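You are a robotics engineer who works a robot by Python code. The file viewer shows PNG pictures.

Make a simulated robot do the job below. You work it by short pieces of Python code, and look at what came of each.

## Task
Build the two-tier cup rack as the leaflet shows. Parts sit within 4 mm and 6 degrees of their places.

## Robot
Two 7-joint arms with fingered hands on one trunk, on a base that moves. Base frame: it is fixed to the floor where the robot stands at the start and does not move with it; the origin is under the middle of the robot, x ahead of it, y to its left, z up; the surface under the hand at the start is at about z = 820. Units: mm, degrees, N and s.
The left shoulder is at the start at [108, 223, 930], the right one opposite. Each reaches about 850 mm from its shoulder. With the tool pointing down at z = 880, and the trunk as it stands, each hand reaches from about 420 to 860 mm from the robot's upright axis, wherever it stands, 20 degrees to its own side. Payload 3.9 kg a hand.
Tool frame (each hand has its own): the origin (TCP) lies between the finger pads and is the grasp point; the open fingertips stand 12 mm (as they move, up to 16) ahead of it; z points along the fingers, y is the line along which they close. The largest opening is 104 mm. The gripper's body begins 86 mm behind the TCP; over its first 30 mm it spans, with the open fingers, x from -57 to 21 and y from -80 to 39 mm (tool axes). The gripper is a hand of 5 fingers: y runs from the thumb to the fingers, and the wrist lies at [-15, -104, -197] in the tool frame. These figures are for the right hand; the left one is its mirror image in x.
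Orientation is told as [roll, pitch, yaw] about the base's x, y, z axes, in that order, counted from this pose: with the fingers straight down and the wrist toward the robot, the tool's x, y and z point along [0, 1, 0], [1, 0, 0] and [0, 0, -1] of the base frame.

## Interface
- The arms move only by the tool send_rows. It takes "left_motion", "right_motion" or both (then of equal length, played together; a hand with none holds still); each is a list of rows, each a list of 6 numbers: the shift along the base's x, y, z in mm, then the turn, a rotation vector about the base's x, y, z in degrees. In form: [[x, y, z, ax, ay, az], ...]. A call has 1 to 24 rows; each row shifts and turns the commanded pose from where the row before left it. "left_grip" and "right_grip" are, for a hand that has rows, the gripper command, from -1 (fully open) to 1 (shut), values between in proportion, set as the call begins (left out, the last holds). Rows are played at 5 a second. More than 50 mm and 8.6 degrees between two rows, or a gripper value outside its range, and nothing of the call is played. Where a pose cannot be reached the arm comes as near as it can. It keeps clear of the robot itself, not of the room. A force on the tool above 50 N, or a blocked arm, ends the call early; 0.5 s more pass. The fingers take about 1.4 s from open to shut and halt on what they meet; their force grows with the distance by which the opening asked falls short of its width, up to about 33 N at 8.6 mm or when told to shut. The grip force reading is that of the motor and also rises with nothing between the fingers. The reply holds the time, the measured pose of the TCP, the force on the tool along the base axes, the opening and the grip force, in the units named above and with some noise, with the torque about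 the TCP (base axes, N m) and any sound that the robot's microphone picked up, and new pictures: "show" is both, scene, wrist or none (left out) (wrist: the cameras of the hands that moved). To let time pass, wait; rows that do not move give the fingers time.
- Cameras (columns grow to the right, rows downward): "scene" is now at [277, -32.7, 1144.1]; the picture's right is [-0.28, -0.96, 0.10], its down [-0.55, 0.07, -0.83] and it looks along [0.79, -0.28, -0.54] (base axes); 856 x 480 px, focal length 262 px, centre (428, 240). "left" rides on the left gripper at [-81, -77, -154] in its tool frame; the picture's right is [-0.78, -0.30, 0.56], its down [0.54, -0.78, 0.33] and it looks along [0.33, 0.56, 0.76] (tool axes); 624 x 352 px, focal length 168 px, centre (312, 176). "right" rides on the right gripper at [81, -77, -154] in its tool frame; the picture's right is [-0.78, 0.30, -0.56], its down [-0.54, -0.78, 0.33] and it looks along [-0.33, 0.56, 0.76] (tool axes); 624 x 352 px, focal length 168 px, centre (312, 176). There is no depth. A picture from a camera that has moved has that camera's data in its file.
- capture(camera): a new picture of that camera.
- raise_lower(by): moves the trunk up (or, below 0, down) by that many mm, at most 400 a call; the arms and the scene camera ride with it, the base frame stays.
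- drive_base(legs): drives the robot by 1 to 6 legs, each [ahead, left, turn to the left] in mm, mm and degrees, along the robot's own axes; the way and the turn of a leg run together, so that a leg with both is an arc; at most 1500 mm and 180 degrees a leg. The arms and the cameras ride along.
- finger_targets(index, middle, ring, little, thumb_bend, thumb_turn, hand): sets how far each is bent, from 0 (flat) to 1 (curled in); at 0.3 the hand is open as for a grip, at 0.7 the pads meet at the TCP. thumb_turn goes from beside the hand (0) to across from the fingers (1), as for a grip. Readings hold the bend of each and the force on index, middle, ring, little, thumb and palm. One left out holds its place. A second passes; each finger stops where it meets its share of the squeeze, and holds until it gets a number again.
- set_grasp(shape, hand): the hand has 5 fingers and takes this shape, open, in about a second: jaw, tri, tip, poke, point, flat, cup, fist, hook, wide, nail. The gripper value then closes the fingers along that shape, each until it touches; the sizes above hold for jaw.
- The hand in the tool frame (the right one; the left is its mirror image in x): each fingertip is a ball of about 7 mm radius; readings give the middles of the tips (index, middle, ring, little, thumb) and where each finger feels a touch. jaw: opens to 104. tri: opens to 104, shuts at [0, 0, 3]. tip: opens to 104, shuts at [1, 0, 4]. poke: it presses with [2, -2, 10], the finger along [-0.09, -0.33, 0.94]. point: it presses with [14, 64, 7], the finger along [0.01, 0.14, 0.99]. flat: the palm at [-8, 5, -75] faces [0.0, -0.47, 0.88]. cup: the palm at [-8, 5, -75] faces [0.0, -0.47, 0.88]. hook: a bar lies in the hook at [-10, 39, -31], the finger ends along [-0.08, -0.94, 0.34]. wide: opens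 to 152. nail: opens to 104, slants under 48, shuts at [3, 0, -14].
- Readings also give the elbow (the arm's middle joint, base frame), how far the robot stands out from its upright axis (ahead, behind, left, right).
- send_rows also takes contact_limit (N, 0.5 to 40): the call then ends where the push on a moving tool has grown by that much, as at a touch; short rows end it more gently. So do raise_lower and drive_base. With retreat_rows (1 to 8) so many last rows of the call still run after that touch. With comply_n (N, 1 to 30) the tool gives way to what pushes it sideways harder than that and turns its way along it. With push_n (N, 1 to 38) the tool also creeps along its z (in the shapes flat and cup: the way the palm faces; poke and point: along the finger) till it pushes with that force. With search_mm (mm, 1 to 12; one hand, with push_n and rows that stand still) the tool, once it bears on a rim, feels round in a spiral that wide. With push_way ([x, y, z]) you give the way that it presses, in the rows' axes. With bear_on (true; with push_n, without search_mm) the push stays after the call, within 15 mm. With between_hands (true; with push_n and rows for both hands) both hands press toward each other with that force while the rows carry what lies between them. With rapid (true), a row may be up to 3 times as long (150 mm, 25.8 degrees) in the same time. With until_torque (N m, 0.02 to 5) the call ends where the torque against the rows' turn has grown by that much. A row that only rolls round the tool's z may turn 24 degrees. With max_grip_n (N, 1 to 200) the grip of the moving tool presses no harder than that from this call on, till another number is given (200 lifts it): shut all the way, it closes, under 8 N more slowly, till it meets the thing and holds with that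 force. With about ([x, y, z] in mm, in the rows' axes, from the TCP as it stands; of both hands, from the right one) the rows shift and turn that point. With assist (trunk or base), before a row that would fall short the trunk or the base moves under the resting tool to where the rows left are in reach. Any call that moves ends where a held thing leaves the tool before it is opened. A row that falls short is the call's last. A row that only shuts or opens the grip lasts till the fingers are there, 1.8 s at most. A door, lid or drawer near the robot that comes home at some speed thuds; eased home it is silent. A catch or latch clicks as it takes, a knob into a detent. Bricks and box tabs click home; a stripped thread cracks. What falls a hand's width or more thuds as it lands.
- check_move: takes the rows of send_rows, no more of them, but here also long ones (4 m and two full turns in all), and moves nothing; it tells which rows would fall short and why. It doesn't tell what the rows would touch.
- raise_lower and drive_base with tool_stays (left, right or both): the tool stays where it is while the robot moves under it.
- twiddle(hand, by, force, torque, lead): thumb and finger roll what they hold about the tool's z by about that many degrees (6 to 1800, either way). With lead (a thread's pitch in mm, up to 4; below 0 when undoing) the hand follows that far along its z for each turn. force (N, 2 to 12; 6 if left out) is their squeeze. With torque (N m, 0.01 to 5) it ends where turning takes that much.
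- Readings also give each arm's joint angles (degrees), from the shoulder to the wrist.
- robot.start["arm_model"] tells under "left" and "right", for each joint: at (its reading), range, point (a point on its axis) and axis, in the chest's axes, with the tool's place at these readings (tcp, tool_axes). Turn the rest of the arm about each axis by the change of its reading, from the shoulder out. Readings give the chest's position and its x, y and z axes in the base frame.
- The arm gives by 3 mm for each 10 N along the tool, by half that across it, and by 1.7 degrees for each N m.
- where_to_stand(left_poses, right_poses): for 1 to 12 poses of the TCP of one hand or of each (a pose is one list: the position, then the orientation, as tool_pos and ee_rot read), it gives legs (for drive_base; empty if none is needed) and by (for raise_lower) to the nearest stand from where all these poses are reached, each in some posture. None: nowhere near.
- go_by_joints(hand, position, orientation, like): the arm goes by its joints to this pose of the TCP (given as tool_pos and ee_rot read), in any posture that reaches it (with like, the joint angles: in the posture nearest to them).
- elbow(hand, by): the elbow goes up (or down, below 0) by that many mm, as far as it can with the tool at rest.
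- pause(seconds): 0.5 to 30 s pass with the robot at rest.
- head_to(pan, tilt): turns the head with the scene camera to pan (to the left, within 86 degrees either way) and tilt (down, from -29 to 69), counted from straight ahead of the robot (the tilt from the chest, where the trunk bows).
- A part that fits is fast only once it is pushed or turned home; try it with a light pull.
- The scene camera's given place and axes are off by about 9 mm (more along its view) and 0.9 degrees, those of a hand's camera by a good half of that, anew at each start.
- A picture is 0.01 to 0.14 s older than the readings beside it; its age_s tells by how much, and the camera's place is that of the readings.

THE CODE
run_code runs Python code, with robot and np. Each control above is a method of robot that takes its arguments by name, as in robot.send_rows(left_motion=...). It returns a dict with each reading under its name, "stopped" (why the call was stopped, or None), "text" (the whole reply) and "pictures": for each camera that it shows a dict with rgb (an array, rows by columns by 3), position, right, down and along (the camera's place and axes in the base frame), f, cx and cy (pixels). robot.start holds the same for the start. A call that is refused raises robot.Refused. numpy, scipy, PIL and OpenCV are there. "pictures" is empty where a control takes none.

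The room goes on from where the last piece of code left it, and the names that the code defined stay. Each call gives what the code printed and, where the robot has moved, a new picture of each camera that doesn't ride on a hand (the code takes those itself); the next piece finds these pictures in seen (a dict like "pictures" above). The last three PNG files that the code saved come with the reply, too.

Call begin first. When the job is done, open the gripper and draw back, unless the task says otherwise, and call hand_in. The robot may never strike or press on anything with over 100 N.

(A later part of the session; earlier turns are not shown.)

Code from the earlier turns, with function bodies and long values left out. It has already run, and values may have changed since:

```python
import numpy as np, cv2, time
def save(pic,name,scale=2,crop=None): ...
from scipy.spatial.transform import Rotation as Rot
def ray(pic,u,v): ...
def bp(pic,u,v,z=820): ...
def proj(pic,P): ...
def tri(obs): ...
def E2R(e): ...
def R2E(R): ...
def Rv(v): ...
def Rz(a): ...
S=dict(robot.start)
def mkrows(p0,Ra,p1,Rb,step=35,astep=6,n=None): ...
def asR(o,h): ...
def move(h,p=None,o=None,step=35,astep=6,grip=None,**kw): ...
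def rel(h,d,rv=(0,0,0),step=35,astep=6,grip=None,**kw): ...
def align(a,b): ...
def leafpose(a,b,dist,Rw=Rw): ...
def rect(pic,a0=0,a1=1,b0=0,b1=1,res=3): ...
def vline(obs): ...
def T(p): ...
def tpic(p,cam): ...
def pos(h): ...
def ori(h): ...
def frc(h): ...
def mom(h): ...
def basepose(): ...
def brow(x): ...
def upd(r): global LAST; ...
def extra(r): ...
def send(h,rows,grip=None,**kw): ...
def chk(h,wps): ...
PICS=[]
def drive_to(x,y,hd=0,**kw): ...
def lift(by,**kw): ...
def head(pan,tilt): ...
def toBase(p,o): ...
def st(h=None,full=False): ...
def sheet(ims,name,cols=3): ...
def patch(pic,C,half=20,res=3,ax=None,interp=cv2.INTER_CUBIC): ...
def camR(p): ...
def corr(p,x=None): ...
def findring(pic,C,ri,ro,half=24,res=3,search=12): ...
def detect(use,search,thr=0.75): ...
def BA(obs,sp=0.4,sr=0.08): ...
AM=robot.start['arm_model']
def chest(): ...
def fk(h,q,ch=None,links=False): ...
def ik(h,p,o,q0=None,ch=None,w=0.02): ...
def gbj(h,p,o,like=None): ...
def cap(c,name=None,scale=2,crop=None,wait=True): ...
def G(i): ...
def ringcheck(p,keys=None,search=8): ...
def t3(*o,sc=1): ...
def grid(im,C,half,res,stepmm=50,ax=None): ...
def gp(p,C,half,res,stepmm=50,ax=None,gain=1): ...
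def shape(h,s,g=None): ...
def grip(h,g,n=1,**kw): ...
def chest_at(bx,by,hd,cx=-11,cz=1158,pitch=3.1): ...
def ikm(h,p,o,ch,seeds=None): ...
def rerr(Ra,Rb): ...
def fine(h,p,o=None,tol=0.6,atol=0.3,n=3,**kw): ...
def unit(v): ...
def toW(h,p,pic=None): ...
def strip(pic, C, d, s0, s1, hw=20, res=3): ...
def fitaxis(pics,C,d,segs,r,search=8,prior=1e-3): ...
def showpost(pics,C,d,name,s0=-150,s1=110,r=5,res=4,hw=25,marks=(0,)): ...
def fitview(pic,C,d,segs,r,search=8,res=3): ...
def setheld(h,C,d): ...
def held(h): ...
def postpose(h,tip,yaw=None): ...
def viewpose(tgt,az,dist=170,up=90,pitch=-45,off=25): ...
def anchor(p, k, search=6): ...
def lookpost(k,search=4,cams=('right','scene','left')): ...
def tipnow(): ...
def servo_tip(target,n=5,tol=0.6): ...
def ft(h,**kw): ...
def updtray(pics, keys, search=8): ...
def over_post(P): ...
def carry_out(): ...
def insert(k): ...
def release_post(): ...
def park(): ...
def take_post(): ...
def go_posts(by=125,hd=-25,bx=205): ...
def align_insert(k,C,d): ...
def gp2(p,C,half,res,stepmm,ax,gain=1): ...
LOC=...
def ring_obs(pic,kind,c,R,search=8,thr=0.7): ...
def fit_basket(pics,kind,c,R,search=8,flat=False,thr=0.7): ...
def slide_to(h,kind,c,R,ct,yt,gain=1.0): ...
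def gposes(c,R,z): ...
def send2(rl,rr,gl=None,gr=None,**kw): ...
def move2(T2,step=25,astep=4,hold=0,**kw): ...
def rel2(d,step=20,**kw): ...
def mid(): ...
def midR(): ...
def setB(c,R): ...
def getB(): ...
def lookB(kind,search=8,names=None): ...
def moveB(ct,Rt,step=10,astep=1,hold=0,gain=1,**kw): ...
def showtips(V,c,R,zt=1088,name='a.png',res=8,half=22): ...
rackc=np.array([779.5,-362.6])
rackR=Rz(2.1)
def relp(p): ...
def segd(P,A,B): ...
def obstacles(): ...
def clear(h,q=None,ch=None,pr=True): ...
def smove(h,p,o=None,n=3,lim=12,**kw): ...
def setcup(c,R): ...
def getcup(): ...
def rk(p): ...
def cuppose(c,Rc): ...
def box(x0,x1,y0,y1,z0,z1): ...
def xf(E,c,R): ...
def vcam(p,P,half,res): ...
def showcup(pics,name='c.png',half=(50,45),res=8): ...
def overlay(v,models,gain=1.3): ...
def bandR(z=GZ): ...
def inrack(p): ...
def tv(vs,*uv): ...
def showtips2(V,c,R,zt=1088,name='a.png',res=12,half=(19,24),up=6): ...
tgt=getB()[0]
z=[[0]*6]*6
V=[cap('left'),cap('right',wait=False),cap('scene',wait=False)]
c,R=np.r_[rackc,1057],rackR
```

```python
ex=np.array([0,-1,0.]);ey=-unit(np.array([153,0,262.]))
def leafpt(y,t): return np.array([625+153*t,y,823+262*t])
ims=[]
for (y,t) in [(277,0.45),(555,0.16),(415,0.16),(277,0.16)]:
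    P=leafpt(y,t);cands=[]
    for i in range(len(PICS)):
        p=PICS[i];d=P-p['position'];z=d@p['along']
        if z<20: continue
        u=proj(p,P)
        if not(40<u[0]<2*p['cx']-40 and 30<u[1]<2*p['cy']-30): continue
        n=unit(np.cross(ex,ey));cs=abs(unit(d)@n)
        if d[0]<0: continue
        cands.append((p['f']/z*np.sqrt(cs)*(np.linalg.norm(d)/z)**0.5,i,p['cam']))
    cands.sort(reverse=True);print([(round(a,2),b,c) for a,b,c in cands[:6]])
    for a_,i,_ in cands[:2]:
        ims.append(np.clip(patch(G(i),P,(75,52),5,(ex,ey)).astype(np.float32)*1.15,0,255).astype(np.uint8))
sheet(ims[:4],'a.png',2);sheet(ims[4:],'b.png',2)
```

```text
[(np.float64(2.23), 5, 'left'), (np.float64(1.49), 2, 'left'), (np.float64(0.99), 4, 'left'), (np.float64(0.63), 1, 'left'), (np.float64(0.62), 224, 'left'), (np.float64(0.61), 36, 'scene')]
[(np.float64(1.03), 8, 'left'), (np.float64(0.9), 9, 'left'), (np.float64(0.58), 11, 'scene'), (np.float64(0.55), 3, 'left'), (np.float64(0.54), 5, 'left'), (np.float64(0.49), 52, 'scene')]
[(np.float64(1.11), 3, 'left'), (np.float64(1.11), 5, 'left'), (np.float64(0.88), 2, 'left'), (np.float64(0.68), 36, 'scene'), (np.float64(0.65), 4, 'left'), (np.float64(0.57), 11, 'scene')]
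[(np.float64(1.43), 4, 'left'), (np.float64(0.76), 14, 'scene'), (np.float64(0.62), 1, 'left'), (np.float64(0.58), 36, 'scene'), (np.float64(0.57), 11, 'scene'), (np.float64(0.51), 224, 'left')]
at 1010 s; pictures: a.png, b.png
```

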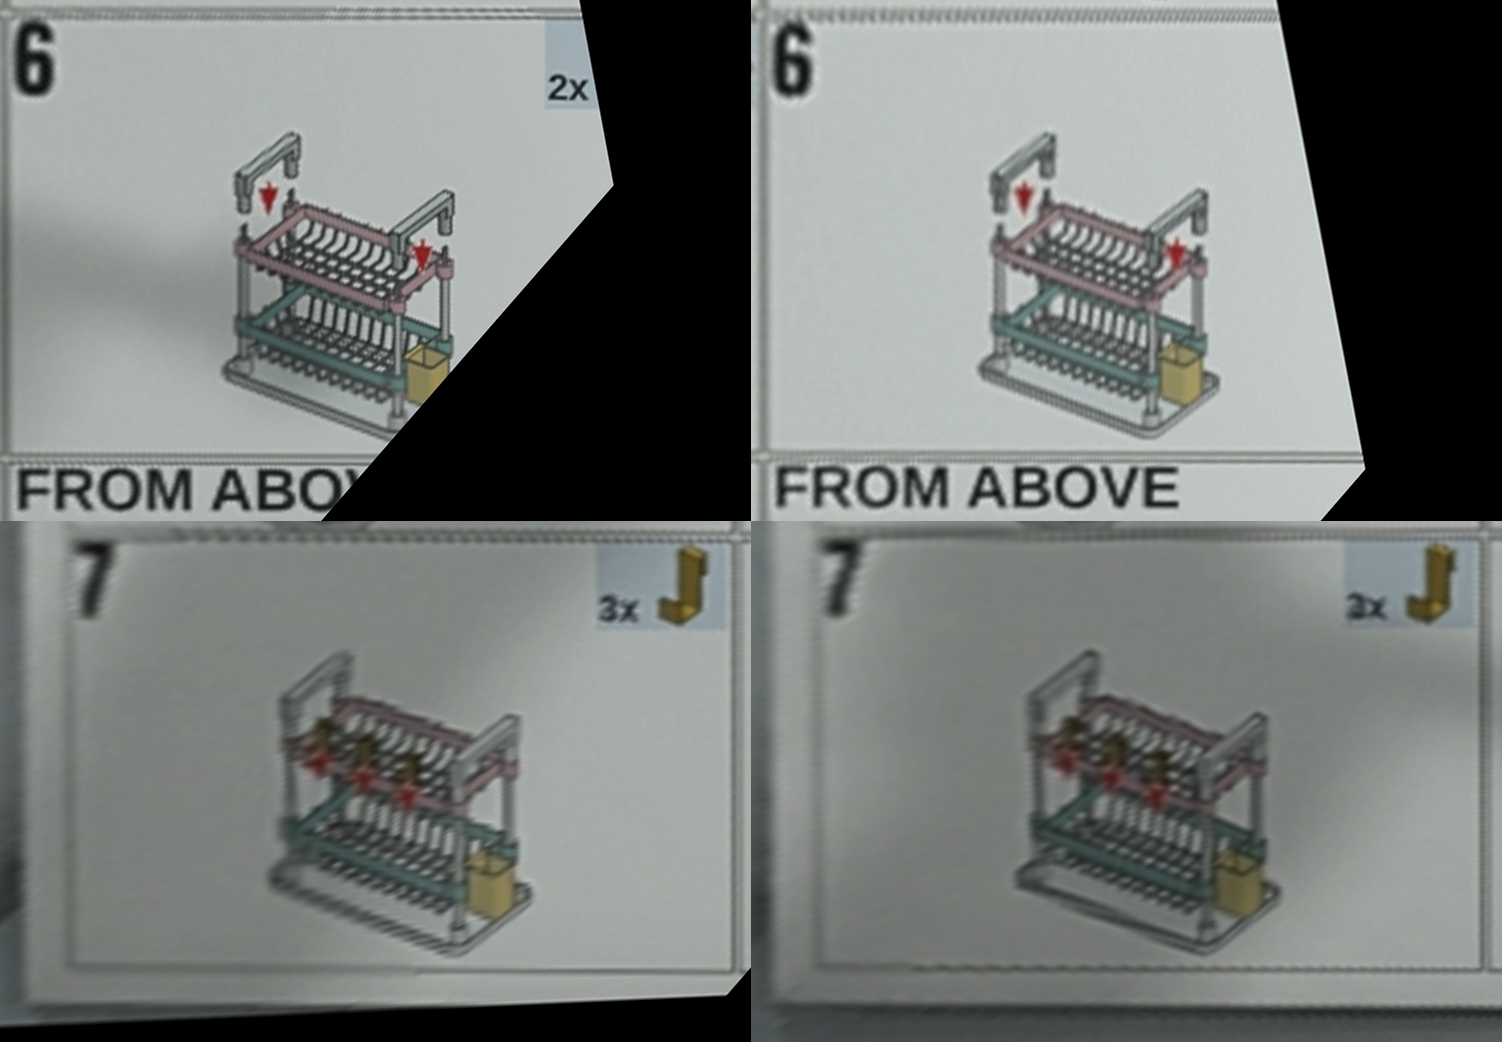

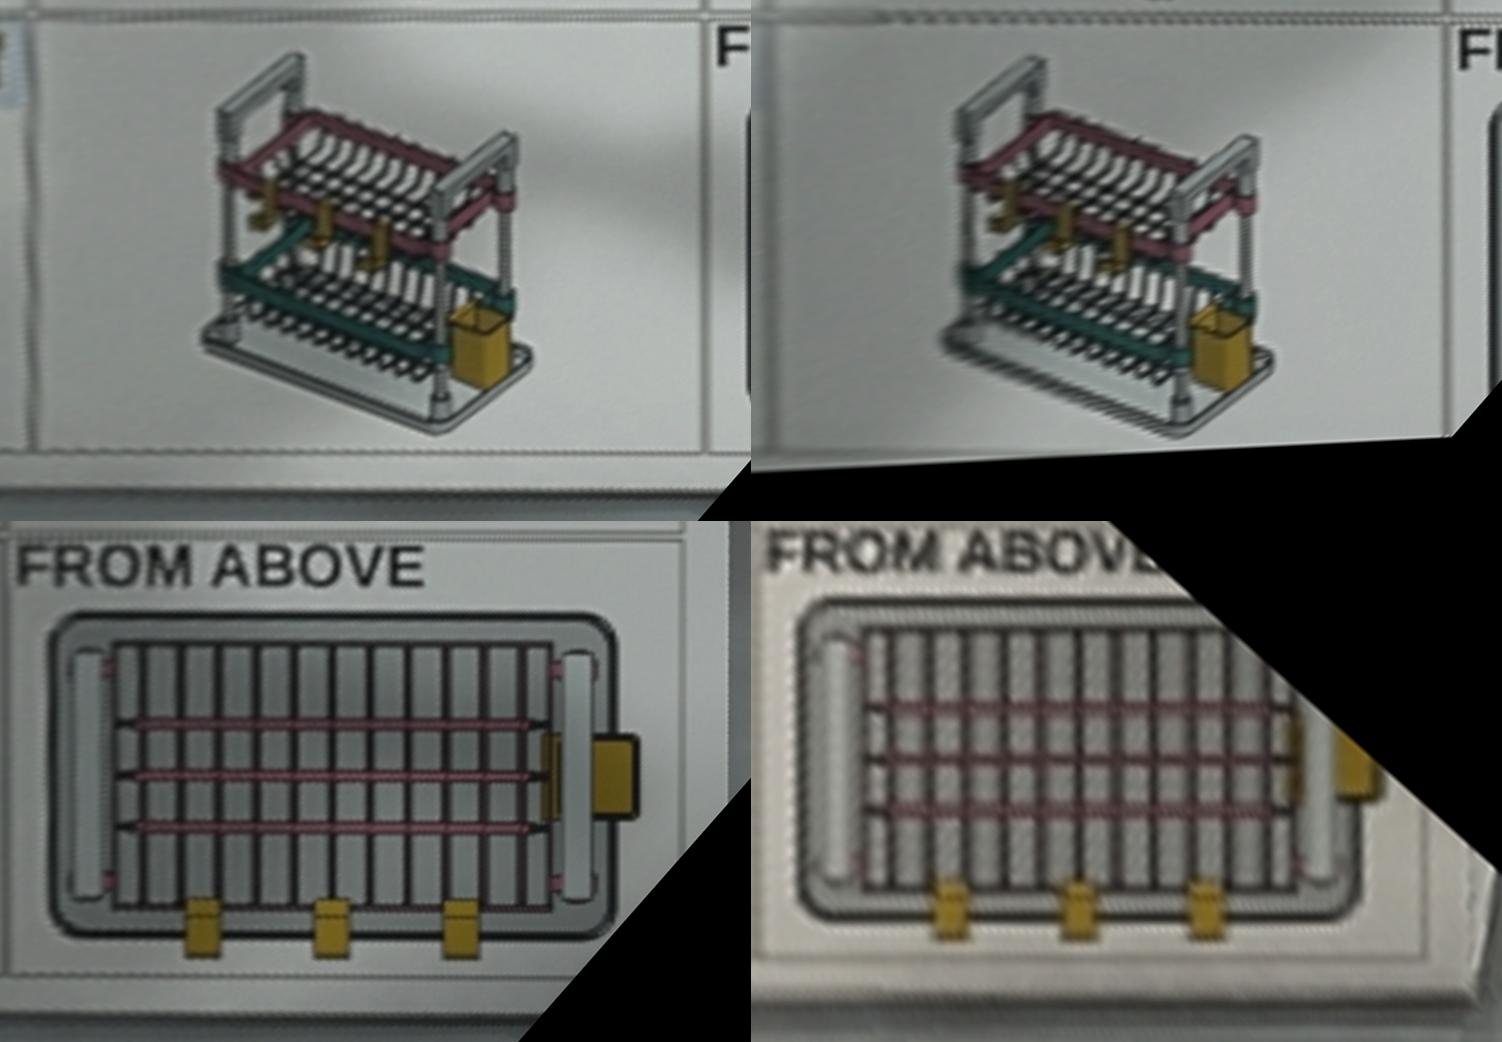

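```python
print(np.array(AM['right']['range']).tolist(),np.array(AM['left']['range']).tolist())
rackc=np.array([779.2,-363.6])
PR=rk([0,-142.3,1125]);PL=rk([0,142.3,1125]);print(PR,PL)
seeds=[[70,25,-45,60,88,-90,-60],[60,40,-40,80,0,-30,0],[60,20,-10,60,-40,40,0],[80,60,-30,80,90,-30,-60],[60,30,-30,70,100,-60,-120],[60,30,-30,70,140,-60,-120]]
for h,P,yaw,bs in [('right',PR,92.1,[(194,-361,0),(194,-450,0),(194,-550,10),(194,-700,25)]),('left',PL,-87.9,[(194,-361,0),(194,-250,0),(194,-150,-10),(194,-50,-25)])]:
    for b in bs:
        for cz in [1250,1150]:
            ch=chest_at(*b,cx=-25 if cz>1200 else -11,cz=cz,pitch=0 if cz>1200 else 3)
            out=[]
            for sd in seeds:
                q,e=ik(h,P,[0,-90,yaw],sd,ch)
                if e<1: out.append(q.round(0).astype(int).tolist())
            print(h,b,cz,out[:3])
```

```text
[[-66.0, 170.0], [-23.0, 147.0], [-147.0, 147.0], [2.0, 144.0], [-164.0, 164.0], [-115.0, 115.0], [-172.0, 172.0]] [[-66.0, 170.0], [-23.0, 147.0], [-147.0, 147.0], [2.0, 144.0], [-164.0, 164.0], [-115.0, 115.0], [-172.0, 172.0]]
[ 784.4 -505.8 1125. ] [ 774.  -221.4 1125. ]
right (194, -361, 0) 1250 []
right (194, -361, 0) 1150 []
right (194, -450, 0) 1250 []
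right (194, -450, 0) 1150 []
right (194, -550, 10) 1250 []
right (194, -550, 10) 1150 []
right (194, -700, 25) 1250 []
right (194, -700, 25) 1150 []
left (194, -361, 0) 1250 [[95, -6, -123, 62, 36, -113, 27], [64, -4, -67, 62, -36, -113, -10], [46, -21, -25, 62, -83, -90, -23]]
left (194, -361, 0) 1150 [[69, -6, -53, 70, -48, -113, -28], [69, -6, -53, 70, -48, -113, -28], [57, -21, -27, 70, -79, -94, -38]]
left (194, -250, 0) 1250 []
left (194, -250, 0) 1150 []
left (194, -150, -10) 1250 []
left (194, -150, -10) 1150 []
left (194, -50, -25) 1250 []
left (194, -50, -25) 1150 []
at 1010 s; pictures: none, as the robot has not moved
```

```python
rng=np.random.default_rng(0)
def iks(h,P,o,ch,n=12,show=3,q0=None):
    rg=np.array(AM[h]['range']);out=[]
    for i in range(n):
        sd=np.array([70,35,-50,70,0,0,0.])+rng.uniform(-1,1,7)*[30,20,30,30,140,100,150]
        q,e=ik(h,np.asarray(P,float),o,sd,ch,w=0.002)
        mg=np.min(np.minimum(q-rg[:,0],rg[:,1]-q))
        out.append((round(float(e),1),-round(float(mg)),q.round(0).astype(int).tolist()))
    out.sort(key=lambda x:(x[0]>1,x[0] if x[0]>1 else x[1]));return out[:show]
for h,P,yaw,bs in [('right',PR,92.1,[(194,-361,0),(194,-450,0),(194,-550,10),(194,-700,25)]),('left',PL,-87.9,[(194,-361,0),(194,-250,0),(194,-150,-10),(194,-50,-25)])]:
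    for b in bs:
        ch=chest_at(*b,cx=-25,cz=1250,pitch=0)
        print(h,b,iks(h,P,[0,-90,yaw],ch))
```

```text
right (194, -361, 0) [(117.4, -2, [99, -16, -145, 37, -84, 113, 49]), (117.4, -2, [99, -16, -145, 37, -84, 113, 49]), (117.4, -2, [99, -16, -145, 37, -84, 113, 49])]
right (194, -450, 0) [(141.6, -2, [103, -21, -145, 40, -77, 113, 51]), (141.6, -2, [103, -21, -145, 40, 103, -113, -129]), (141.6, -2, [103, -21, -145, 40, 103, -113, -129])]
right (194, -550, 10) [(159.6, -2, [103, -21, -145, 37, -69, 113, 57]), (159.6, -2, [103, -21, -145, 37, -69, 113, 57]), (181.8, -2, [48, -21, -26, 46, -102, -113, 162])]
right (194, -700, 25) [(192.3, -2, [100, -20, -145, 27, 115, -113, -119]), (192.3, -2, [100, -20, -145, 27, -65, 113, 61]), (192.3, -2, [100, -20, -145, 27, -65, 113, 61])]
left (194, -361, 0) [(0.0, -9, [56, -8, -52, 62, 126, 106, 163]), (0.0, -8, [58, -7, -54, 62, -51, -107, -16]), (0.0, -7, [49, -16, -35, 62, -73, -96, -22])]
left (194, -250, 0) [(10.7, -2, [77, -21, -90, 38, -6, -112, 6]), (10.7, -2, [77, -21, -90, 38, -6, -112, 6]), (10.7, -2, [77, -21, -90, 38, -6, -112, 6])]
left (194, -150, -10) [(33.6, -2, [77, -21, -88, 36, -7, -113, 6]), (33.6, -2, [77, -21, -88, 36, -7, -113, 6]), (33.6, -2, [77, -21, -88, 36, -7, -113, 6])]
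left (194, -50, -25) [(43.8, -2, [80, -21, -90, 23, 0, -113, 9]), (43.8, -2, [80, -21, -90, 23, 0, -113, 9]), (43.8, -2, [80, -21, -90, 23, 0, -113, 9])]
at 1010 s; pictures: none, as the robot has not moved
```

```python
print(E2R([0,-90,92.1]).round(2),PR,PL)
for h in ['right','left']:
    m=AM[h];A=np.array(m['tool_axes']);print(h,m['at'])
    for j in range(4,7): print(j+1,'axis in tool',(A@np.array(m['axis'][j])).round(2),'pt',(A@(np.array(m['point'][j])-m['tcp'])).round(0))
    P,R,L=fk(h,S[h+'_joint angles'],None,True);print(P,np.array(L).round(0))
print(chest())
```

```text
[[-0. -1.  0.]
 [ 0. -0. -1.]
 [ 1. -0.  0.]] [ 784.4 -505.8 1125. ] [ 774.  -221.4 1125. ]
right [156.74, 56.91, -73.07, 78.93, -89.53, 115.38, -157.13]
5 axis in tool [ 0.3  0.4 -0.8] pt [ -87. -188.  -24.]
6 axis in tool [ 0.9 -0.3  0.2] pt [ -15. -104. -197.]
7 axis in tool [-0.   0.6  0.8] pt [ -15.  -71. -153.]
[ 765.8 -487.9 1135.6] [[ 205. -512. 1252.]
 [ 206. -582. 1253.]
 [ 296. -617. 1235.]
 [ 514. -685. 1207.]
 [ 605. -665. 1240.]
 [ 774. -593. 1333.]
 [ 775. -560. 1289.]]
left [142.58, 16.56, -60.8, 74.57, 77.26, -115.36, 54.05]
5 axis in tool [ 0.7 -0.2  0.7] pt [ 165. -139.  -61.]
6 axis in tool [-0.6 -0.7  0.5] pt [  15. -104. -197.]
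7 axis in tool [ 0.  -0.6 -0.8] pt [  15.  -71. -153.]
[ 757.5 -236.5 1137.3] [[ 205. -205. 1252.]
 [ 205. -135. 1252.]
 [ 293.  -94. 1241.]
 [ 508.  -14. 1226.]
 [ 598.  -42. 1257.]
 [ 764. -134. 1336.]
 [ 766. -167. 1292.]]
(array([ 168. , -360. , 1252.6]), array([[ 1., -0.,  0.],
       [ 0.,  1.,  0.],
       [-0.,  0.,  1.]]))
at 1010 s; pictures: none, as the robot has not moved
```

```python
R0=np.array([[0,1,0],[1,0,0],[0,0,-1.]])
import types,dis
used={}
def gl(code):
    s=set(i.argval for i in dis.get_instructions(code) if i.opname=='LOAD_GLOBAL')
    for c_ in code.co_consts:
        if isinstance(c_,types.CodeType): s|=gl(c_)
    return s
for n_,f_ in list(globals().items()):
    if isinstance(f_,types.FunctionType) and f_.__globals__ is globals():
        for g_ in gl(f_.__code__):
            if g_ in globals() and not callable(globals()[g_]) and not isinstance(globals()[g_],types.ModuleType): used.setdefault(g_,[]).append(n_)
for k_,v_ in used.items(): print(k_,v_[:6],type(globals()[k_]).__name__)
print(E2R([0,-90,92.1]).round(2));st()
```

```text
R0 ['E2R', 'R2E'] ndarray
S ['upd', 'pos', 'ori', 'st', 'frc', 'mom'] dict
Q ['ori', 'send', 'T', 'brow', 'toBase', 'chest'] ndarray
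LAST ['st'] dict
robot ['send', 'chk', 'cap', 'drive_to', 'lift', 'head'] Robot
PICS ['cap'] list
ex ['leafpose', 'rect'] ndarray
CAMT ['leafpose', 'viewpose'] dict
ey ['leafpose', 'rect'] ndarray
W ['leafpose', 'rect'] int
BL ['leafpose', 'rect'] ndarray
H ['leafpose', 'rect'] int
nL ['leafpose'] ndarray
TH ['basepose'] float
CAL ['corr', 'BA'] dict
RAD ['detect', 'ringcheck', 'anchor', 'ring_obs'] dict
RING ['detect', 'BA', 'ringcheck', 'anchor', 'lookpost', 'updtray'] dict
I ['detect', 'BA', 'G'] list
AM ['fk', 'ik', 'iks'] dict
HP ['setheld', 'held', 'postpose'] dict
TIP ['postpose', 'lookpost', 'tipnow', 'align_insert'] int
LOC ['ring_obs', 'fit_basket', 'showtips', 'obstacles', 'showtips2'] dict
BH ['setB', 'getB'] dict
rackR ['showtips', 'obstacles', 'rk', 'showcup', 'inrack', 'showtips2'] ndarray
rackc ['showtips', 'obstacles', 'rk', 'showtips2'] ndarray
CU ['setcup', 'getcup', 'cuppose'] dict
CUPM ['showcup'] ndarray
rng ['iks'] Generator
[[-1. -0. -0.]
 [-0.  0.  1.]
 [-0.  1. -0.]]
left pos [ 760.7 -237.7 1136.1] rot [  1.9   0.6 -89. ] F [-0.4  0.3  0. ] M [-0.03, -0.01, -0.02] w 30.5 gf 0.0 ff [0.0, 0.0, 0.1, 0.1, 0.0, 0.0] J [ 83.  25. -56.  60.  98. -91. -54.] elb [ 509.  -16. 1228.]
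right pos [ 768.6 -489.7 1133.8] rot [-2.2 -0.5 90.9] F [ 0.4  1.1 -0.1] M [-0.02, -0.02, 0.0] w 30.8 gf 0.1 ff [0.0, 0.0, 0.1, 0.0, 0.0, 0.0] J [ 79.  21. -44.  56.  89. -97. -59.] elb [ 514. -687. 1209.]
at 1010 s; pictures: none, as the robot has not moved
```

```python
for h,P,yaw,bs in [('right',PR,92.1,[(194,-361,0),(194,-450,0),(194,-550,10),(194,-700,25)]),('left',PL,-87.9,[(194,-361,0),(194,-250,0),(194,-150,-10),(194,-50,-25)])]:
    for b in bs:
        for cz in [1250,1130]:
            ch=chest_at(*b,cx=-25 if cz>1200 else 0,cz=cz,pitch=0 if cz>1200 else 5)
            print(h,b,cz,iks(h,P,[0,-90,yaw],ch,8))
```

```text
right (194, -361, 0) 1250 [(14.5, -2, [66, 13, -34, 7, 162, -106, -99]), (14.5, -5, [69, 14, -93, 7, -141, -106, -102]), (14.5, -5, [68, 14, -78, 7, -156, -106, -102])]
right (194, -361, 0) 1130 [(0.0, -31, [72, 30, -56, 45, 8, 84, 87]), (0.0, -31, [72, 30, -57, 45, 8, 84, 86]), (0.0, -30, [64, 21, -24, 45, -21, 85, 99])]
right (194, -450, 0) 1250 [(7.7, -5, [66, 5, -48, 7, -7, 101, 76]), (7.7, -5, [67, 6, -55, 7, 0, 101, 75]), (7.7, -5, [67, 6, -58, 7, 4, 101, 75])]
right (194, -450, 0) 1130 [(0.0, -41, [67, 20, -43, 51, -7, 74, 88]), (0.0, -41, [66, 19, -39, 51, -11, 74, 90]), (0.0, -40, [64, 17, -32, 51, -18, 75, 93])]
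right (194, -550, 10) 1250 [(0.0, -34, [57, 18, -53, 37, 2, 81, 69]), (0.0, -33, [63, 20, -75, 37, 23, 82, 62]), (0.0, -33, [61, 20, -69, 37, 17, 82, 64])]
right (194, -550, 10) 1130 [(0.0, -54, [68, 31, -59, 66, 13, 60, 71]), (0.0, -54, [71, 33, -65, 66, 19, 61, 68]), (0.0, -48, [84, 35, -92, 66, 43, 67, 56])]
right (194, -700, 25) 1250 [(0.0, -47, [57, 25, -66, 49, 23, 66, 51]), (0.0, -44, [66, 27, -88, 49, 44, 71, 43]), (0.0, -44, [66, 27, -88, 49, 44, 71, 43])]
right (194, -700, 25) 1130 [(0.0, -61, [80, 39, -85, 73, 48, 54, 42]), (0.0, -58, [65, 35, -57, 73, 20, 46, 57]), (0.0, -58, [65, 35, -56, 73, 19, 46, 57])]
left (194, -361, 0) 1250 [(0.0, -14, [65, 17, -62, 16, 10, 101, 76]), (0.0, -13, [67, 18, -79, 16, 25, 102, 74]), (0.0, -13, [65, 17, -68, 16, 16, 102, 75])]
left (194, -361, 0) 1130 [(0.0, -41, [63, 31, -41, 57, -4, 74, 89]), (0.0, -40, [72, 37, -63, 57, 16, 75, 79]), (0.0, -39, [74, 38, -69, 57, 21, 76, 76])]
left (194, -250, 0) 1250 [(0.0, -28, [58, 10, -43, 30, -10, 86, 74]), (0.0, -28, [66, 14, -80, 30, 25, 87, 65]), (0.0, -28, [58, 11, -46, 30, -7, 86, 73])]
left (194, -250, 0) 1130 [(0.0, -51, [72, 28, -65, 62, 16, 64, 71]), (0.0, -49, [77, 29, -76, 62, 27, 66, 66]), (0.0, -39, [59, 16, -30, 62, -22, 65, 92])]
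left (194, -150, -10) 1250 [(0.0, -45, [58, 22, -65, 49, 17, 70, 58]), (0.0, -44, [61, 23, -74, 49, 25, 71, 55]), (0.0, -43, [54, 20, -57, 49, 8, 70, 62])]
left (194, -150, -10) 1130 [(0.0, -58, [79, 35, -82, 73, 39, 56, 51]), (0.0, -56, [72, 33, -69, 73, 27, 53, 57]), (0.0, -55, [67, 32, -61, 73, 18, 51, 62])]
left (194, -50, -25) 1250 [(0.0, -55, [56, 33, -70, 62, 32, 60, 41]), (0.0, -53, [49, 30, -55, 62, 17, 57, 49]), (0.0, -51, [46, 28, -48, 62, 9, 57, 53])]
left (194, -50, -25) 1130 [(0.0, -61, [65, 42, -62, 83, 34, 42, 44]), (0.0, -61, [71, 44, -72, 83, 43, 45, 38]), (0.0, -61, [72, 44, -73, 83, 44, 45, 38])]
at 1010 s; pictures: none, as the robot has not moved
```

```python
Rrev=E2R([0,-90,92.1])@Rz(180)
for b in [(194,-361,0),(194,-450,0),(194,-550,10)]:
    ch=chest_at(*b,cx=-25,cz=1250,pitch=0);print(b,iks('right',PR,Rrev,ch,10))
move2({'left':(np.array([680,-170,1170]),E2R([0,0,-60])),'right':(np.array([680,-540,1170]),E2R([0,0,60]))})
drive_to(70,-330,0);head(0,48)
clear('left');clear('right');st()
```

```text
(194, -361, 0) [(0.0, -33, [81, 36, -75, 52, -49, 82, -80]), (0.0, -32, [80, 36, -73, 52, -51, 83, -79]), (0.0, -31, [79, 36, -70, 52, -53, 84, -78])]
(194, -450, 0) [(0.0, -39, [78, 29, -69, 57, 122, -76, 110]), (0.0, -36, [75, 28, -61, 57, 115, -79, 112]), (0.0, -34, [73, 27, -57, 57, -68, 81, -67])]
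(194, -550, 10) [(0.0, -47, [72, 34, -61, 71, -68, 68, -55]), (0.0, -46, [72, 34, -61, 71, -69, 69, -55]), (0.0, -46, [72, 34, -61, 71, -69, 69, -55])]
base [  67.4 -333.4    0. ]
left clear [('posts', 'hand', 210), ('leaf', 'fore', 385), ('wallL', 'fore', 473), ('wallB', 'hand', 485)]
right clear [('posts', 'hand', 199), ('leaf', 'hand', 740), ('wallL', 'hand', 1141), ('wallB', 'hand', 486)]
left pos [ 555.6 -141.7 1170. ] rot [  0.1   0.1 -59.9] F [ 0.4 -0.2 -0.3] M [-0.01, -0.0, 0.02] w 30.5 gf 0.0 ff [0.0, 0.0, 0.1, 0.1, 0.1, 0.0] J [ 78.  47. -52.  96.  94. -84. -14.] elb [ 309.  124. 1219.]
right pos [ 553.8 -507.8 1169.8] rot [ 0.   0.  59.9] F [ 1.1 -1.1  0.3] M [0.01, 0.0, 0.01] w 30.8 gf 0.1 ff [0.0, 0.0, 0.0, 0.0, 0.1, 0.0] J [ 70.  40. -37.  96.  85. -93. -13.] elb [ 331. -757. 1181.]
at 1015 s; pictures: scene
```

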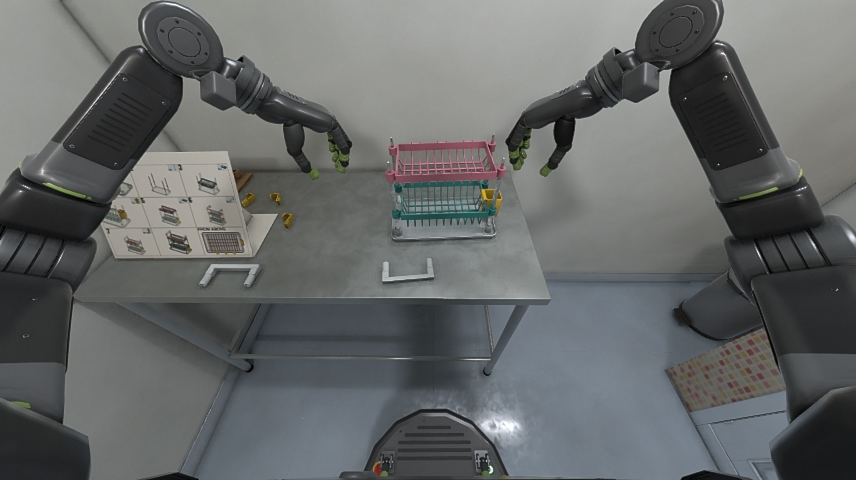

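```python
HND=[]
def obstacles():
    O={}
    O['posts']=np.array([rk([l[0],l[1],z]) for l in LOC.values() for z in list(np.arange(850,1088,12))+[1087]])
    O['bands']=np.array([rk([sx*78,y,z]) for sx in(-1,1) for y in np.arange(-128,129,16) for z in (921,1057)]+[rk([x,sy*128,z]) for sy in(-1,1) for x in np.arange(-78,79,13) for z in (921,1057)]+[rk([x,-175,925]) for x in(-25,0,25)]+[rk([x,sy*142.3,1125]) for sy in HND for x in np.arange(-71,72,14.2)])
    O['leaf']=np.array([[625+153*t,y,823+262*t] for t in np.linspace(0,1,14) for y in np.arange(205,630,20)])
    O['wallL']=np.array([[x,660,z] for x in np.arange(-100,1090,30) for z in np.arange(850,1500,30)])
    O['wallB']=np.array([[1088,y,z] for y in np.arange(-900,660,25) for z in np.arange(850,1500,25)])
    return O
smove('left',[540,-20,1080],[0,0,-50],2)
smove('right',[530,-330,1000],[0,0,20],3);shape('right','tri',0.1)
smove('right',[542,-290,900],[0,0,6],2)
b=cap('right','r.png');a=cap('left',wait=False);s=cap('scene',wait=False)
sheet([gp(p,np.array([565,-265,839.]),(100,65),6,20,gain=1.2) for p in (b,a)],'a.png',1);st(None,True)
```

```text
ok [ 538.7  -17.5 1079.9] ('posts', 'hand', 252)
ok [ 529.7 -333.  1000.3] ('bands', 'hand', 138)
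ok [ 543.6 -291.3  898.8] ('bands', 'hand', 135)
left pos [ 538.7  -18.7 1079.6] rot [ -0.1  -0.1 -50.3] F [ 0.3  0.2 -0.5] M [-0.01, -0.01, 0.01] w 30.5 gf 0.1 ff [0.1, 0.0, 0.0, 0.0, 0.0, 0.1] J [ 62.  66. -48.  99.  95. -74. -22.] elb [ 216.  185. 1187.]
   tips [[-6.6, 22.7, 3.4], [10.6, 23.1, 4.4], [27.0, 22.6, -0.6], [42.6, 24.2, -12.9], [0.9, -24.2, 2.6]] bend [0.58, 0.58, 0.58, 0.58, 0.58, 1.0] []
right pos [ 543.6 -291.   898.6] rot [0.4 0.  6. ] F [-0.5  0.5  0.4] M [-0.01, 0.02, -0.03] w 47.3 gf 0.1 ff [0.1, 0.0, 0.0, 0.0, 0.0, 0.1] J [ 49.  11. -67.  96.  16. -87.  62.] elb [ 332. -596. 1039.]
   tips [[8.3, 30.8, 4.5], [-9.2, 29.8, 2.2], [-25.2, -6.8, -55.1], [-37.1, -8.1, -61.3], [0.2, -31.3, 3.4]] bend [0.52, 0.52, 0.95, 0.96, 0.51, 1.0] []
at 1026 s; pictures: scene, r.png, a.png
```

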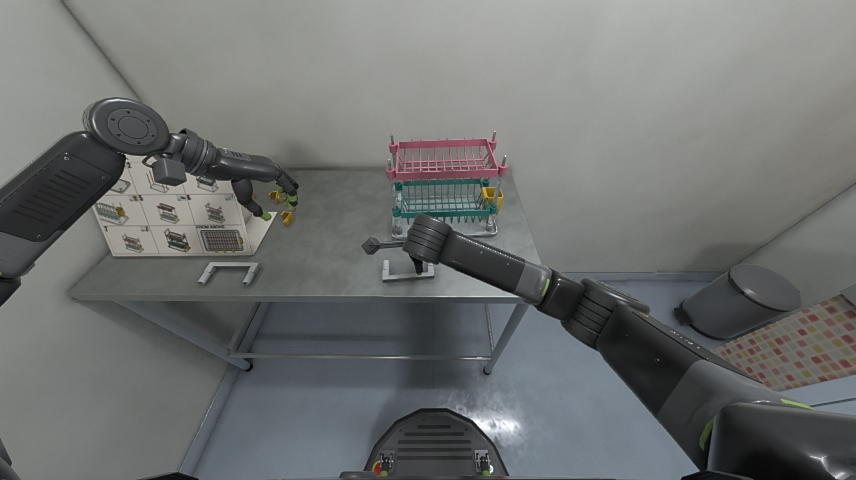

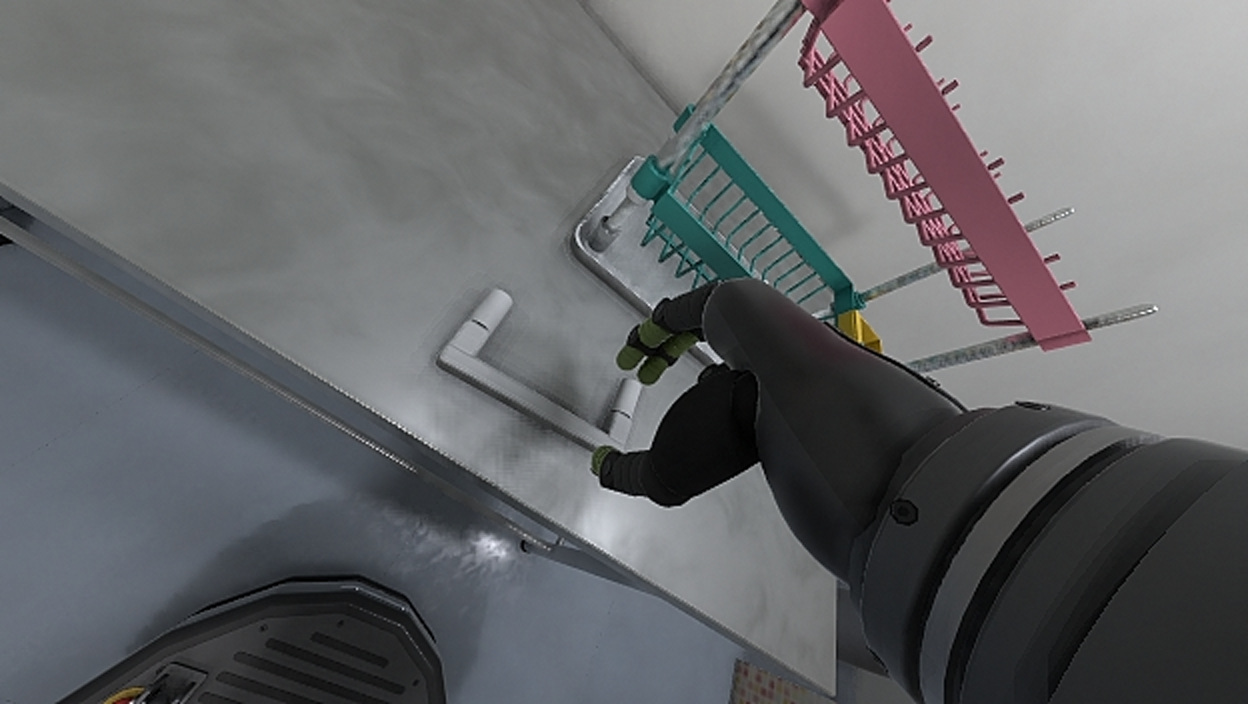

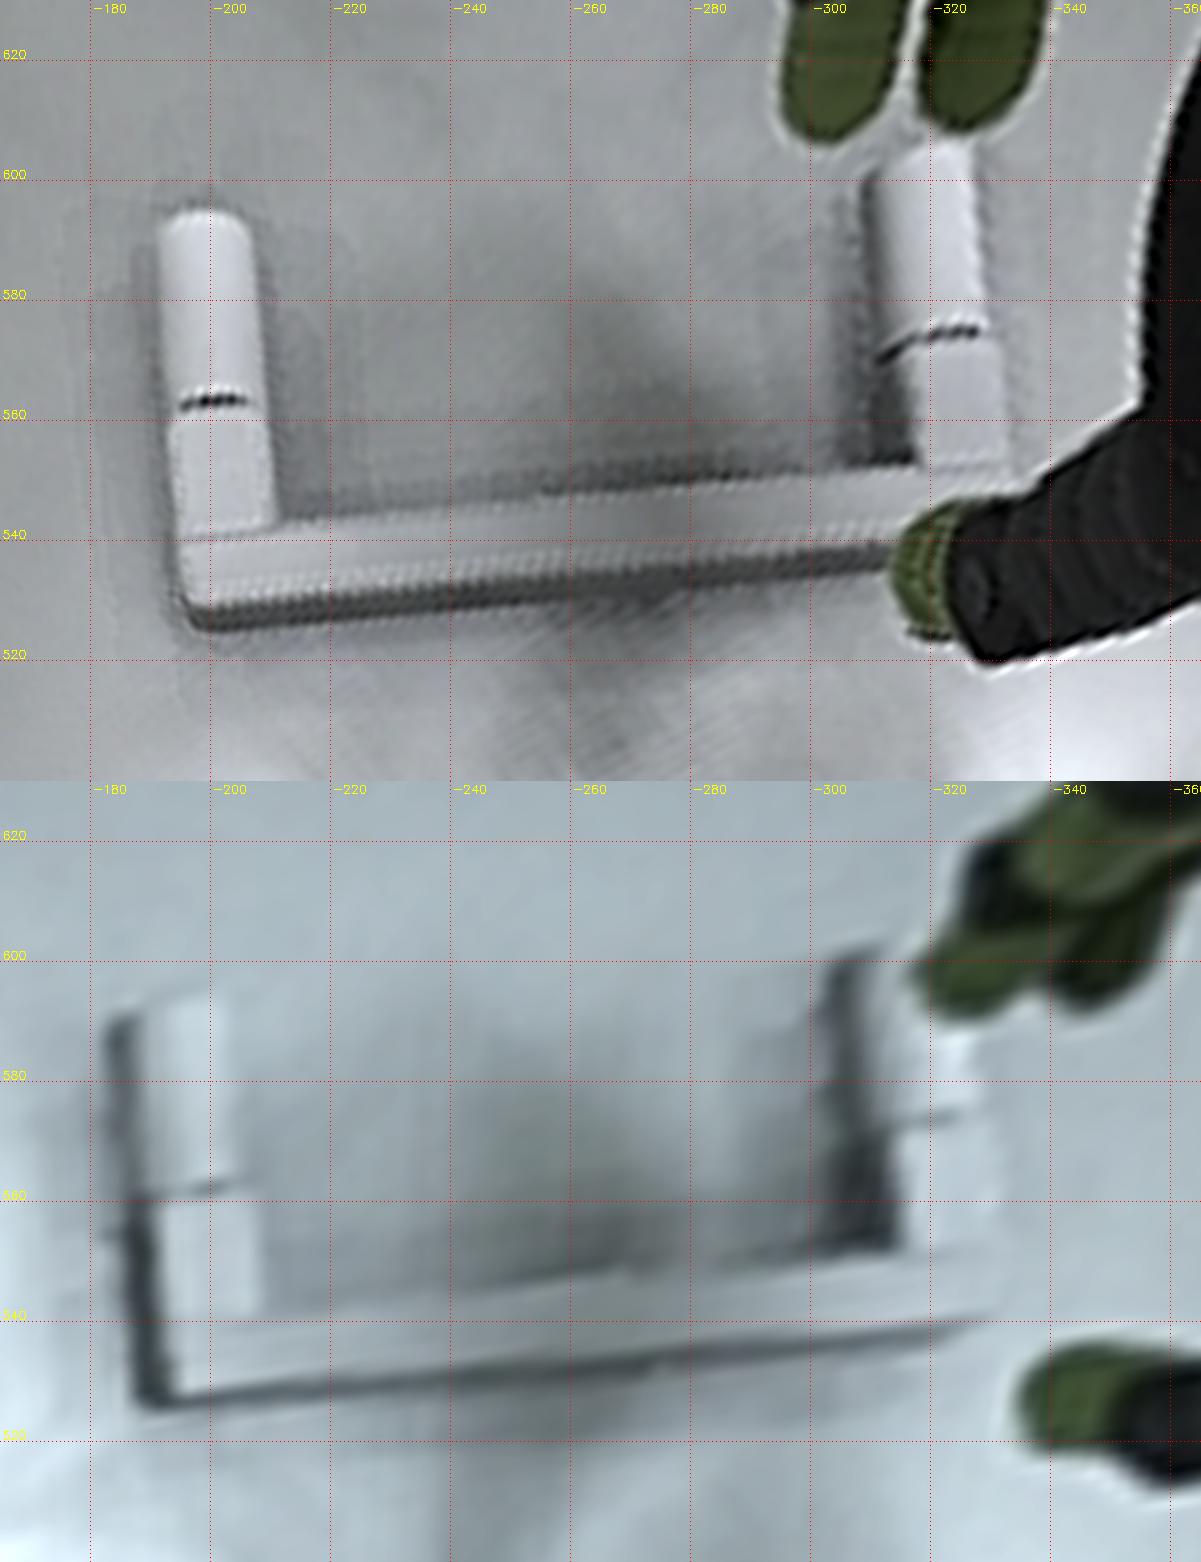

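```python
grip('right',0.35)
hc=np.array([542.7,-264.3,829.]);hy=5.3
fine('right',[hc[0],hc[1],860],[0,0,hy])
r=rel('right',[0,0,-30],step=2.5,contact_limit=2.5);st('right',True)
p_=pos('right');fine('right',[hc[0],hc[1],p_[2]+1.3],[0,0,hy],n=2);st('right')
grip('right',1,6,max_grip_n=20);st('right',True)
b=cap('right','r.png');a=cap('left',wait=False)
sheet([gp(p,np.array([565,-265,837.]),(100,65),6,20,gain=1.2) for p in (b,a)],'a.png',1)
```

```text
>> stopped in row 12 (right hand): the force on the tool changed by as much as was asked; the commanded pose now lies on the row's line, as far along as the tool got
STOP stopped in row 12 (right hand): the force on the tool changed by as much as was asked; the commanded pose now lies on the row's line, as far along as the tool got
right pos [ 542.2 -263.   832.5] rot [-0.4  0.   5.5] F [ 0.1 -1.   0.4] M [-0.01, -0.0, 0.0] w 33.6 gf 0.1 ff [0.1, 0.1, 0.0, 0.1, 0.7, 0.0] J [ 45.   6. -72.  84.  10. -79.  65.] elb [ 321. -569. 1018.]
   tips [[8.9, 24.0, 4.2], [-9.8, 24.5, 4.2], [-25.2, -6.8, -55.1], [-35.8, -7.7, -62.2], [-0.6, -25.2, 3.7]] bend [0.57, 0.57, 0.95, 0.96, 0.58, 1.0] [('right_touch', [None, None, None, None, [2.8, -29.0, 11.8]])]
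right pos [ 543.7 -263.4  834.3] rot [-0.  -0.1  5. ] F [0.5 0.3 0.3] M [0.02, 0.02, 0.02] w 34.4 gf 0.0 ff [0.0, 0.0, 0.0, 0.0, 0.1, 0.0] J [ 45.   6. -71.  85.  10. -79.  66.] elb [ 315. -570. 1021.]
right pos [ 543.8 -263.4  834.4] rot [ 0.1 -0.2  5. ] F [-0.1  1.   0.5] M [0.01, -0.02, 0.01] w 7.9 gf 19.8 ff [10.1, 8.8, 0.0, 0.0, 19.0, 0.0] J [ 45.   6. -71.  85.  10. -79.  66.] elb [ 315. -570. 1021.]
   tips [[8.2, 10.1, 4.5], [-10.1, 10.2, 3.8], [-26.0, -5.1, -64.9], [-37.1, -5.8, -70.0], [-1.1, -12.8, 2.9]] bend [0.68, 0.68, 1.0, 1.0, 0.65, 1.0] [('right_touch', [[8.4, 4.7, 4.7], [-10.5, 5.3, 3.3], None, None, [-1.5, -9.4, 2.9]])]
at 1037 s; pictures: scene, r.png, a.png
```

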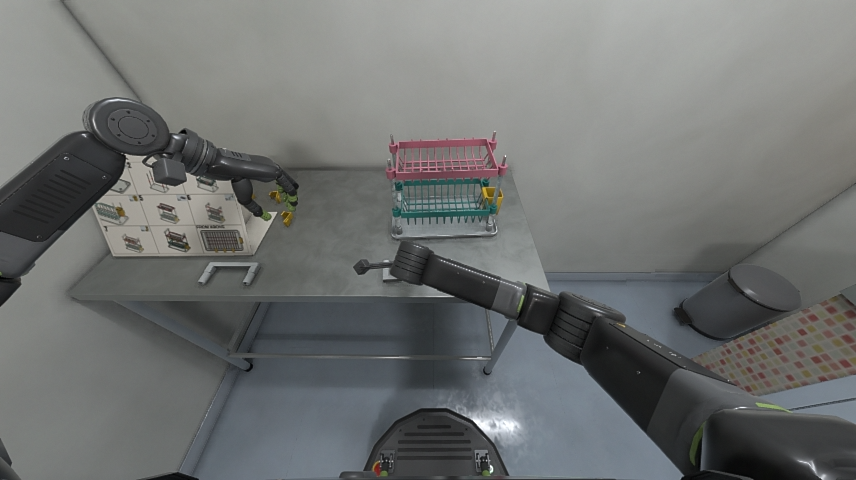

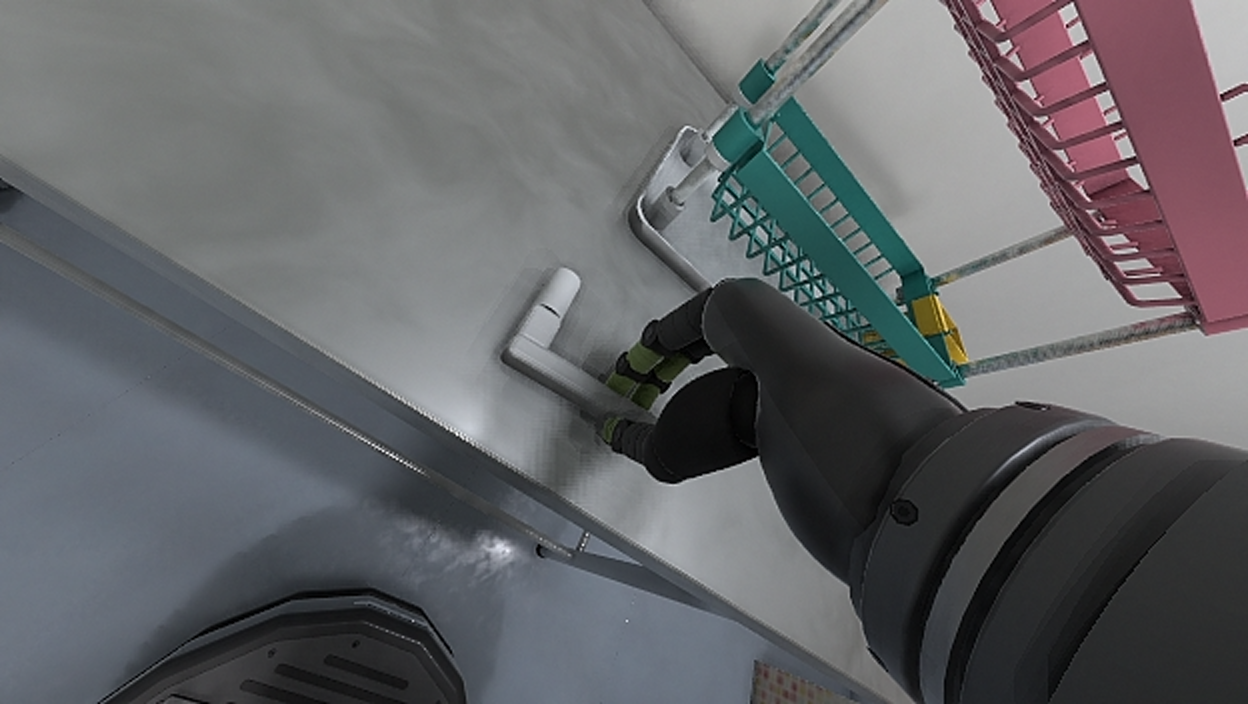

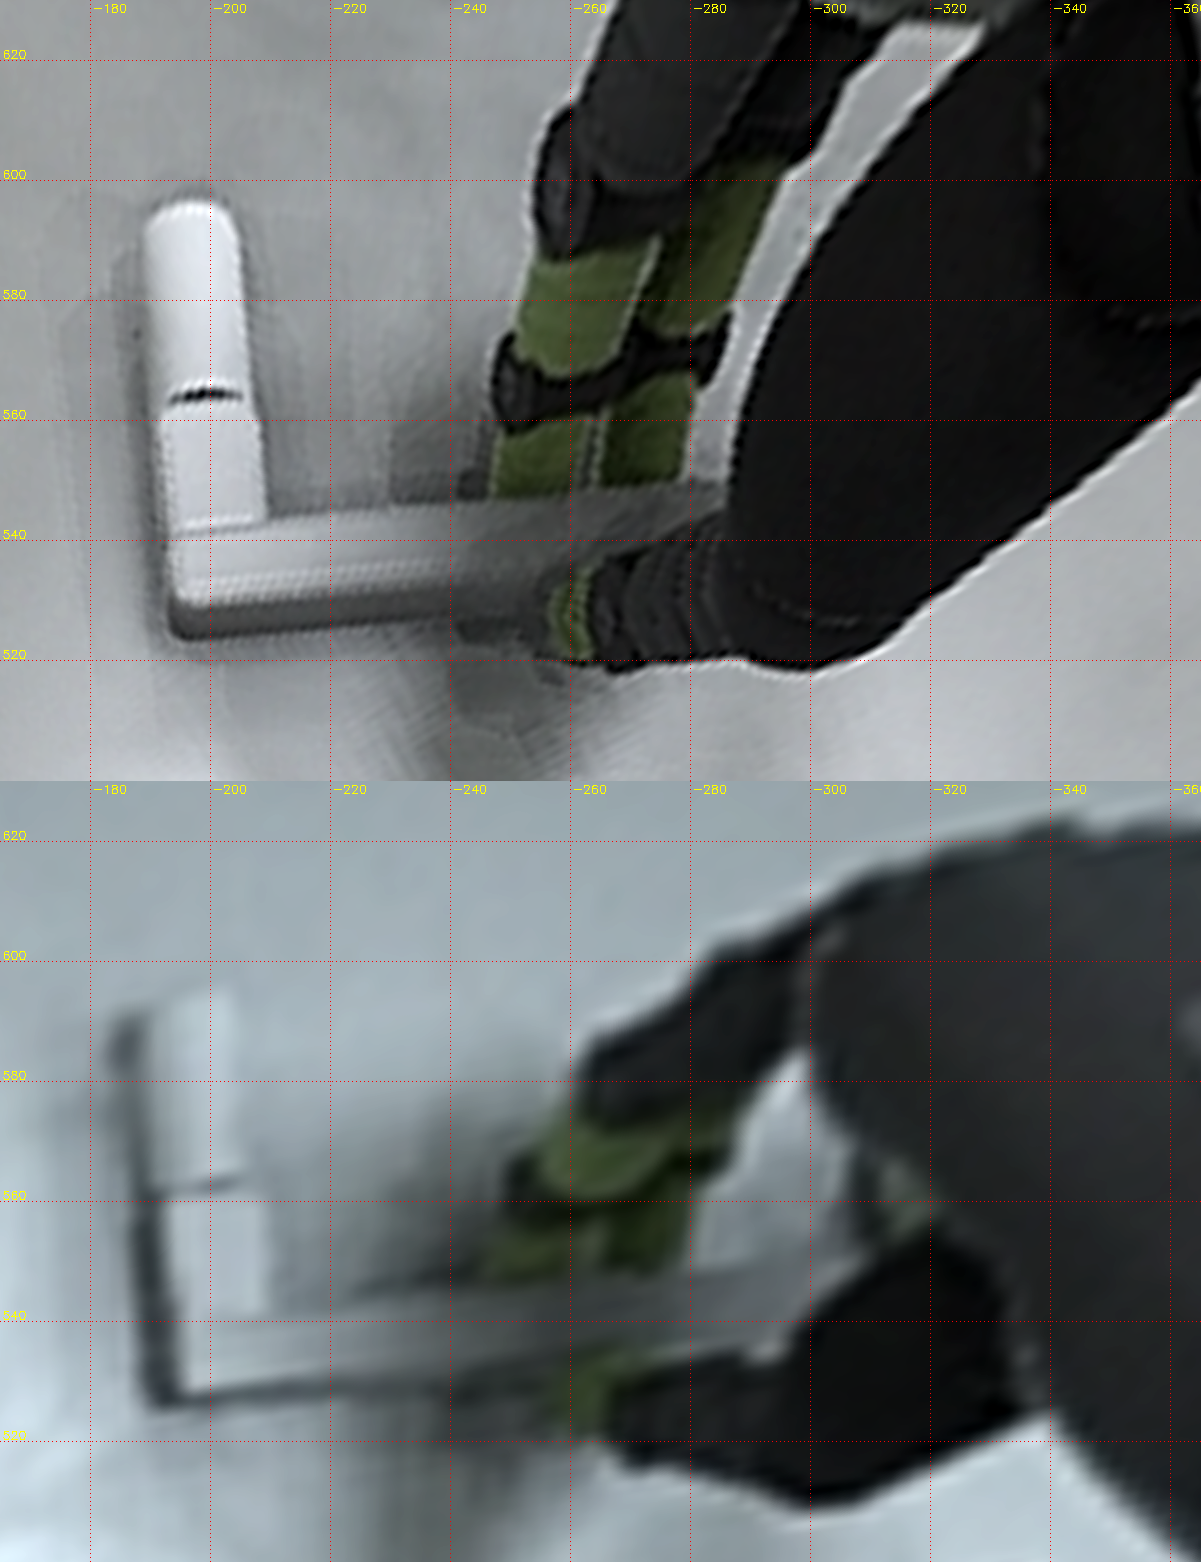

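```python
HH={}
def seth(h,c,R): HH['h']=h;HH['c']=ori(h).T@(np.asarray(c,float)-pos(h));HH['R']=ori(h).T@R
def geth(): h=HH['h'];return pos(h)+ori(h)@HH['c'],ori(h)@HH['R']
def hpose(c,R):
    Rt=R@HH['R'].T;return np.asarray(c,float)-Rt@HH['c'],Rt
def circ(c,r,n=16):
    t=np.linspace(0,2*np.pi,n+1);p_=np.c_[c[0]+r*np.cos(t),c[1]+r*np.sin(t),np.full(n+1,c[2])];return np.stack([p_[:-1],p_[1:]],1)
HM=np.concatenate([box(-70.5,70.5,-8,8,53,65)]+[np.concatenate([circ((sx*62,0,0),8),circ((sx*62,0,32),8),np.array([[[sx*62,0,-6],[sx*62,0,53]]])]) for sx in(-1,1)])
Rh=E2R([0,0,hy])@np.array([[1,0,0],[0,0,-1],[0,1,0.]])
print(Rh.round(2))
seth('right',hc+Rz(hy)@[59,0,0],Rh)
def showh(pics,name='a.png',half=(90,55),res=6,cols=1,off=(0,0,30),extra_=[]):
    c,R=geth();vs=[vcam(p,c+R@np.array(off,float),half,res) for p in pics]
    sheet([overlay(v,[(xf(HM,c,R),(255,0,0))]+extra_,1.1) for v in vs],name,cols);return vs
rel('right',[0,0,20],step=5)
b=cap('right');a=cap('left',wait=False);showh([b,a]);st('right',True)
```

```text
[[-0.1  0.  -1. ]
 [ 1.   0.  -0.1]
 [ 0.  -1.   0. ]]
right pos [ 541.  -264.4  856.2] rot [ 0.1 -0.1  5. ] F [-0.8  0.3 -0.5] M [-0.03, 0.01, 0.01] w 7.9 gf 20.2 ff [9.8, 8.9, 0.1, 0.1, 18.8, 0.1] J [ 46.   6. -70.  88.  12. -82.  65.] elb [ 324. -569. 1021.]
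   tips [[8.2, 10.1, 4.5], [-10.1, 10.2, 3.8], [-24.9, -4.7, -65.8], [-37.1, -5.8, -70.0], [-1.1, -12.8, 2.9]] bend [0.68, 0.68, 1.0, 1.0, 0.65, 1.0] [('right_touch', [[6.9, 5.0, 4.1], [-11.1, 5.6, 4.3], None, None, [-0.6, -9.3, 3.5]])]
at 1039 s; pictures: scene, a.png
```

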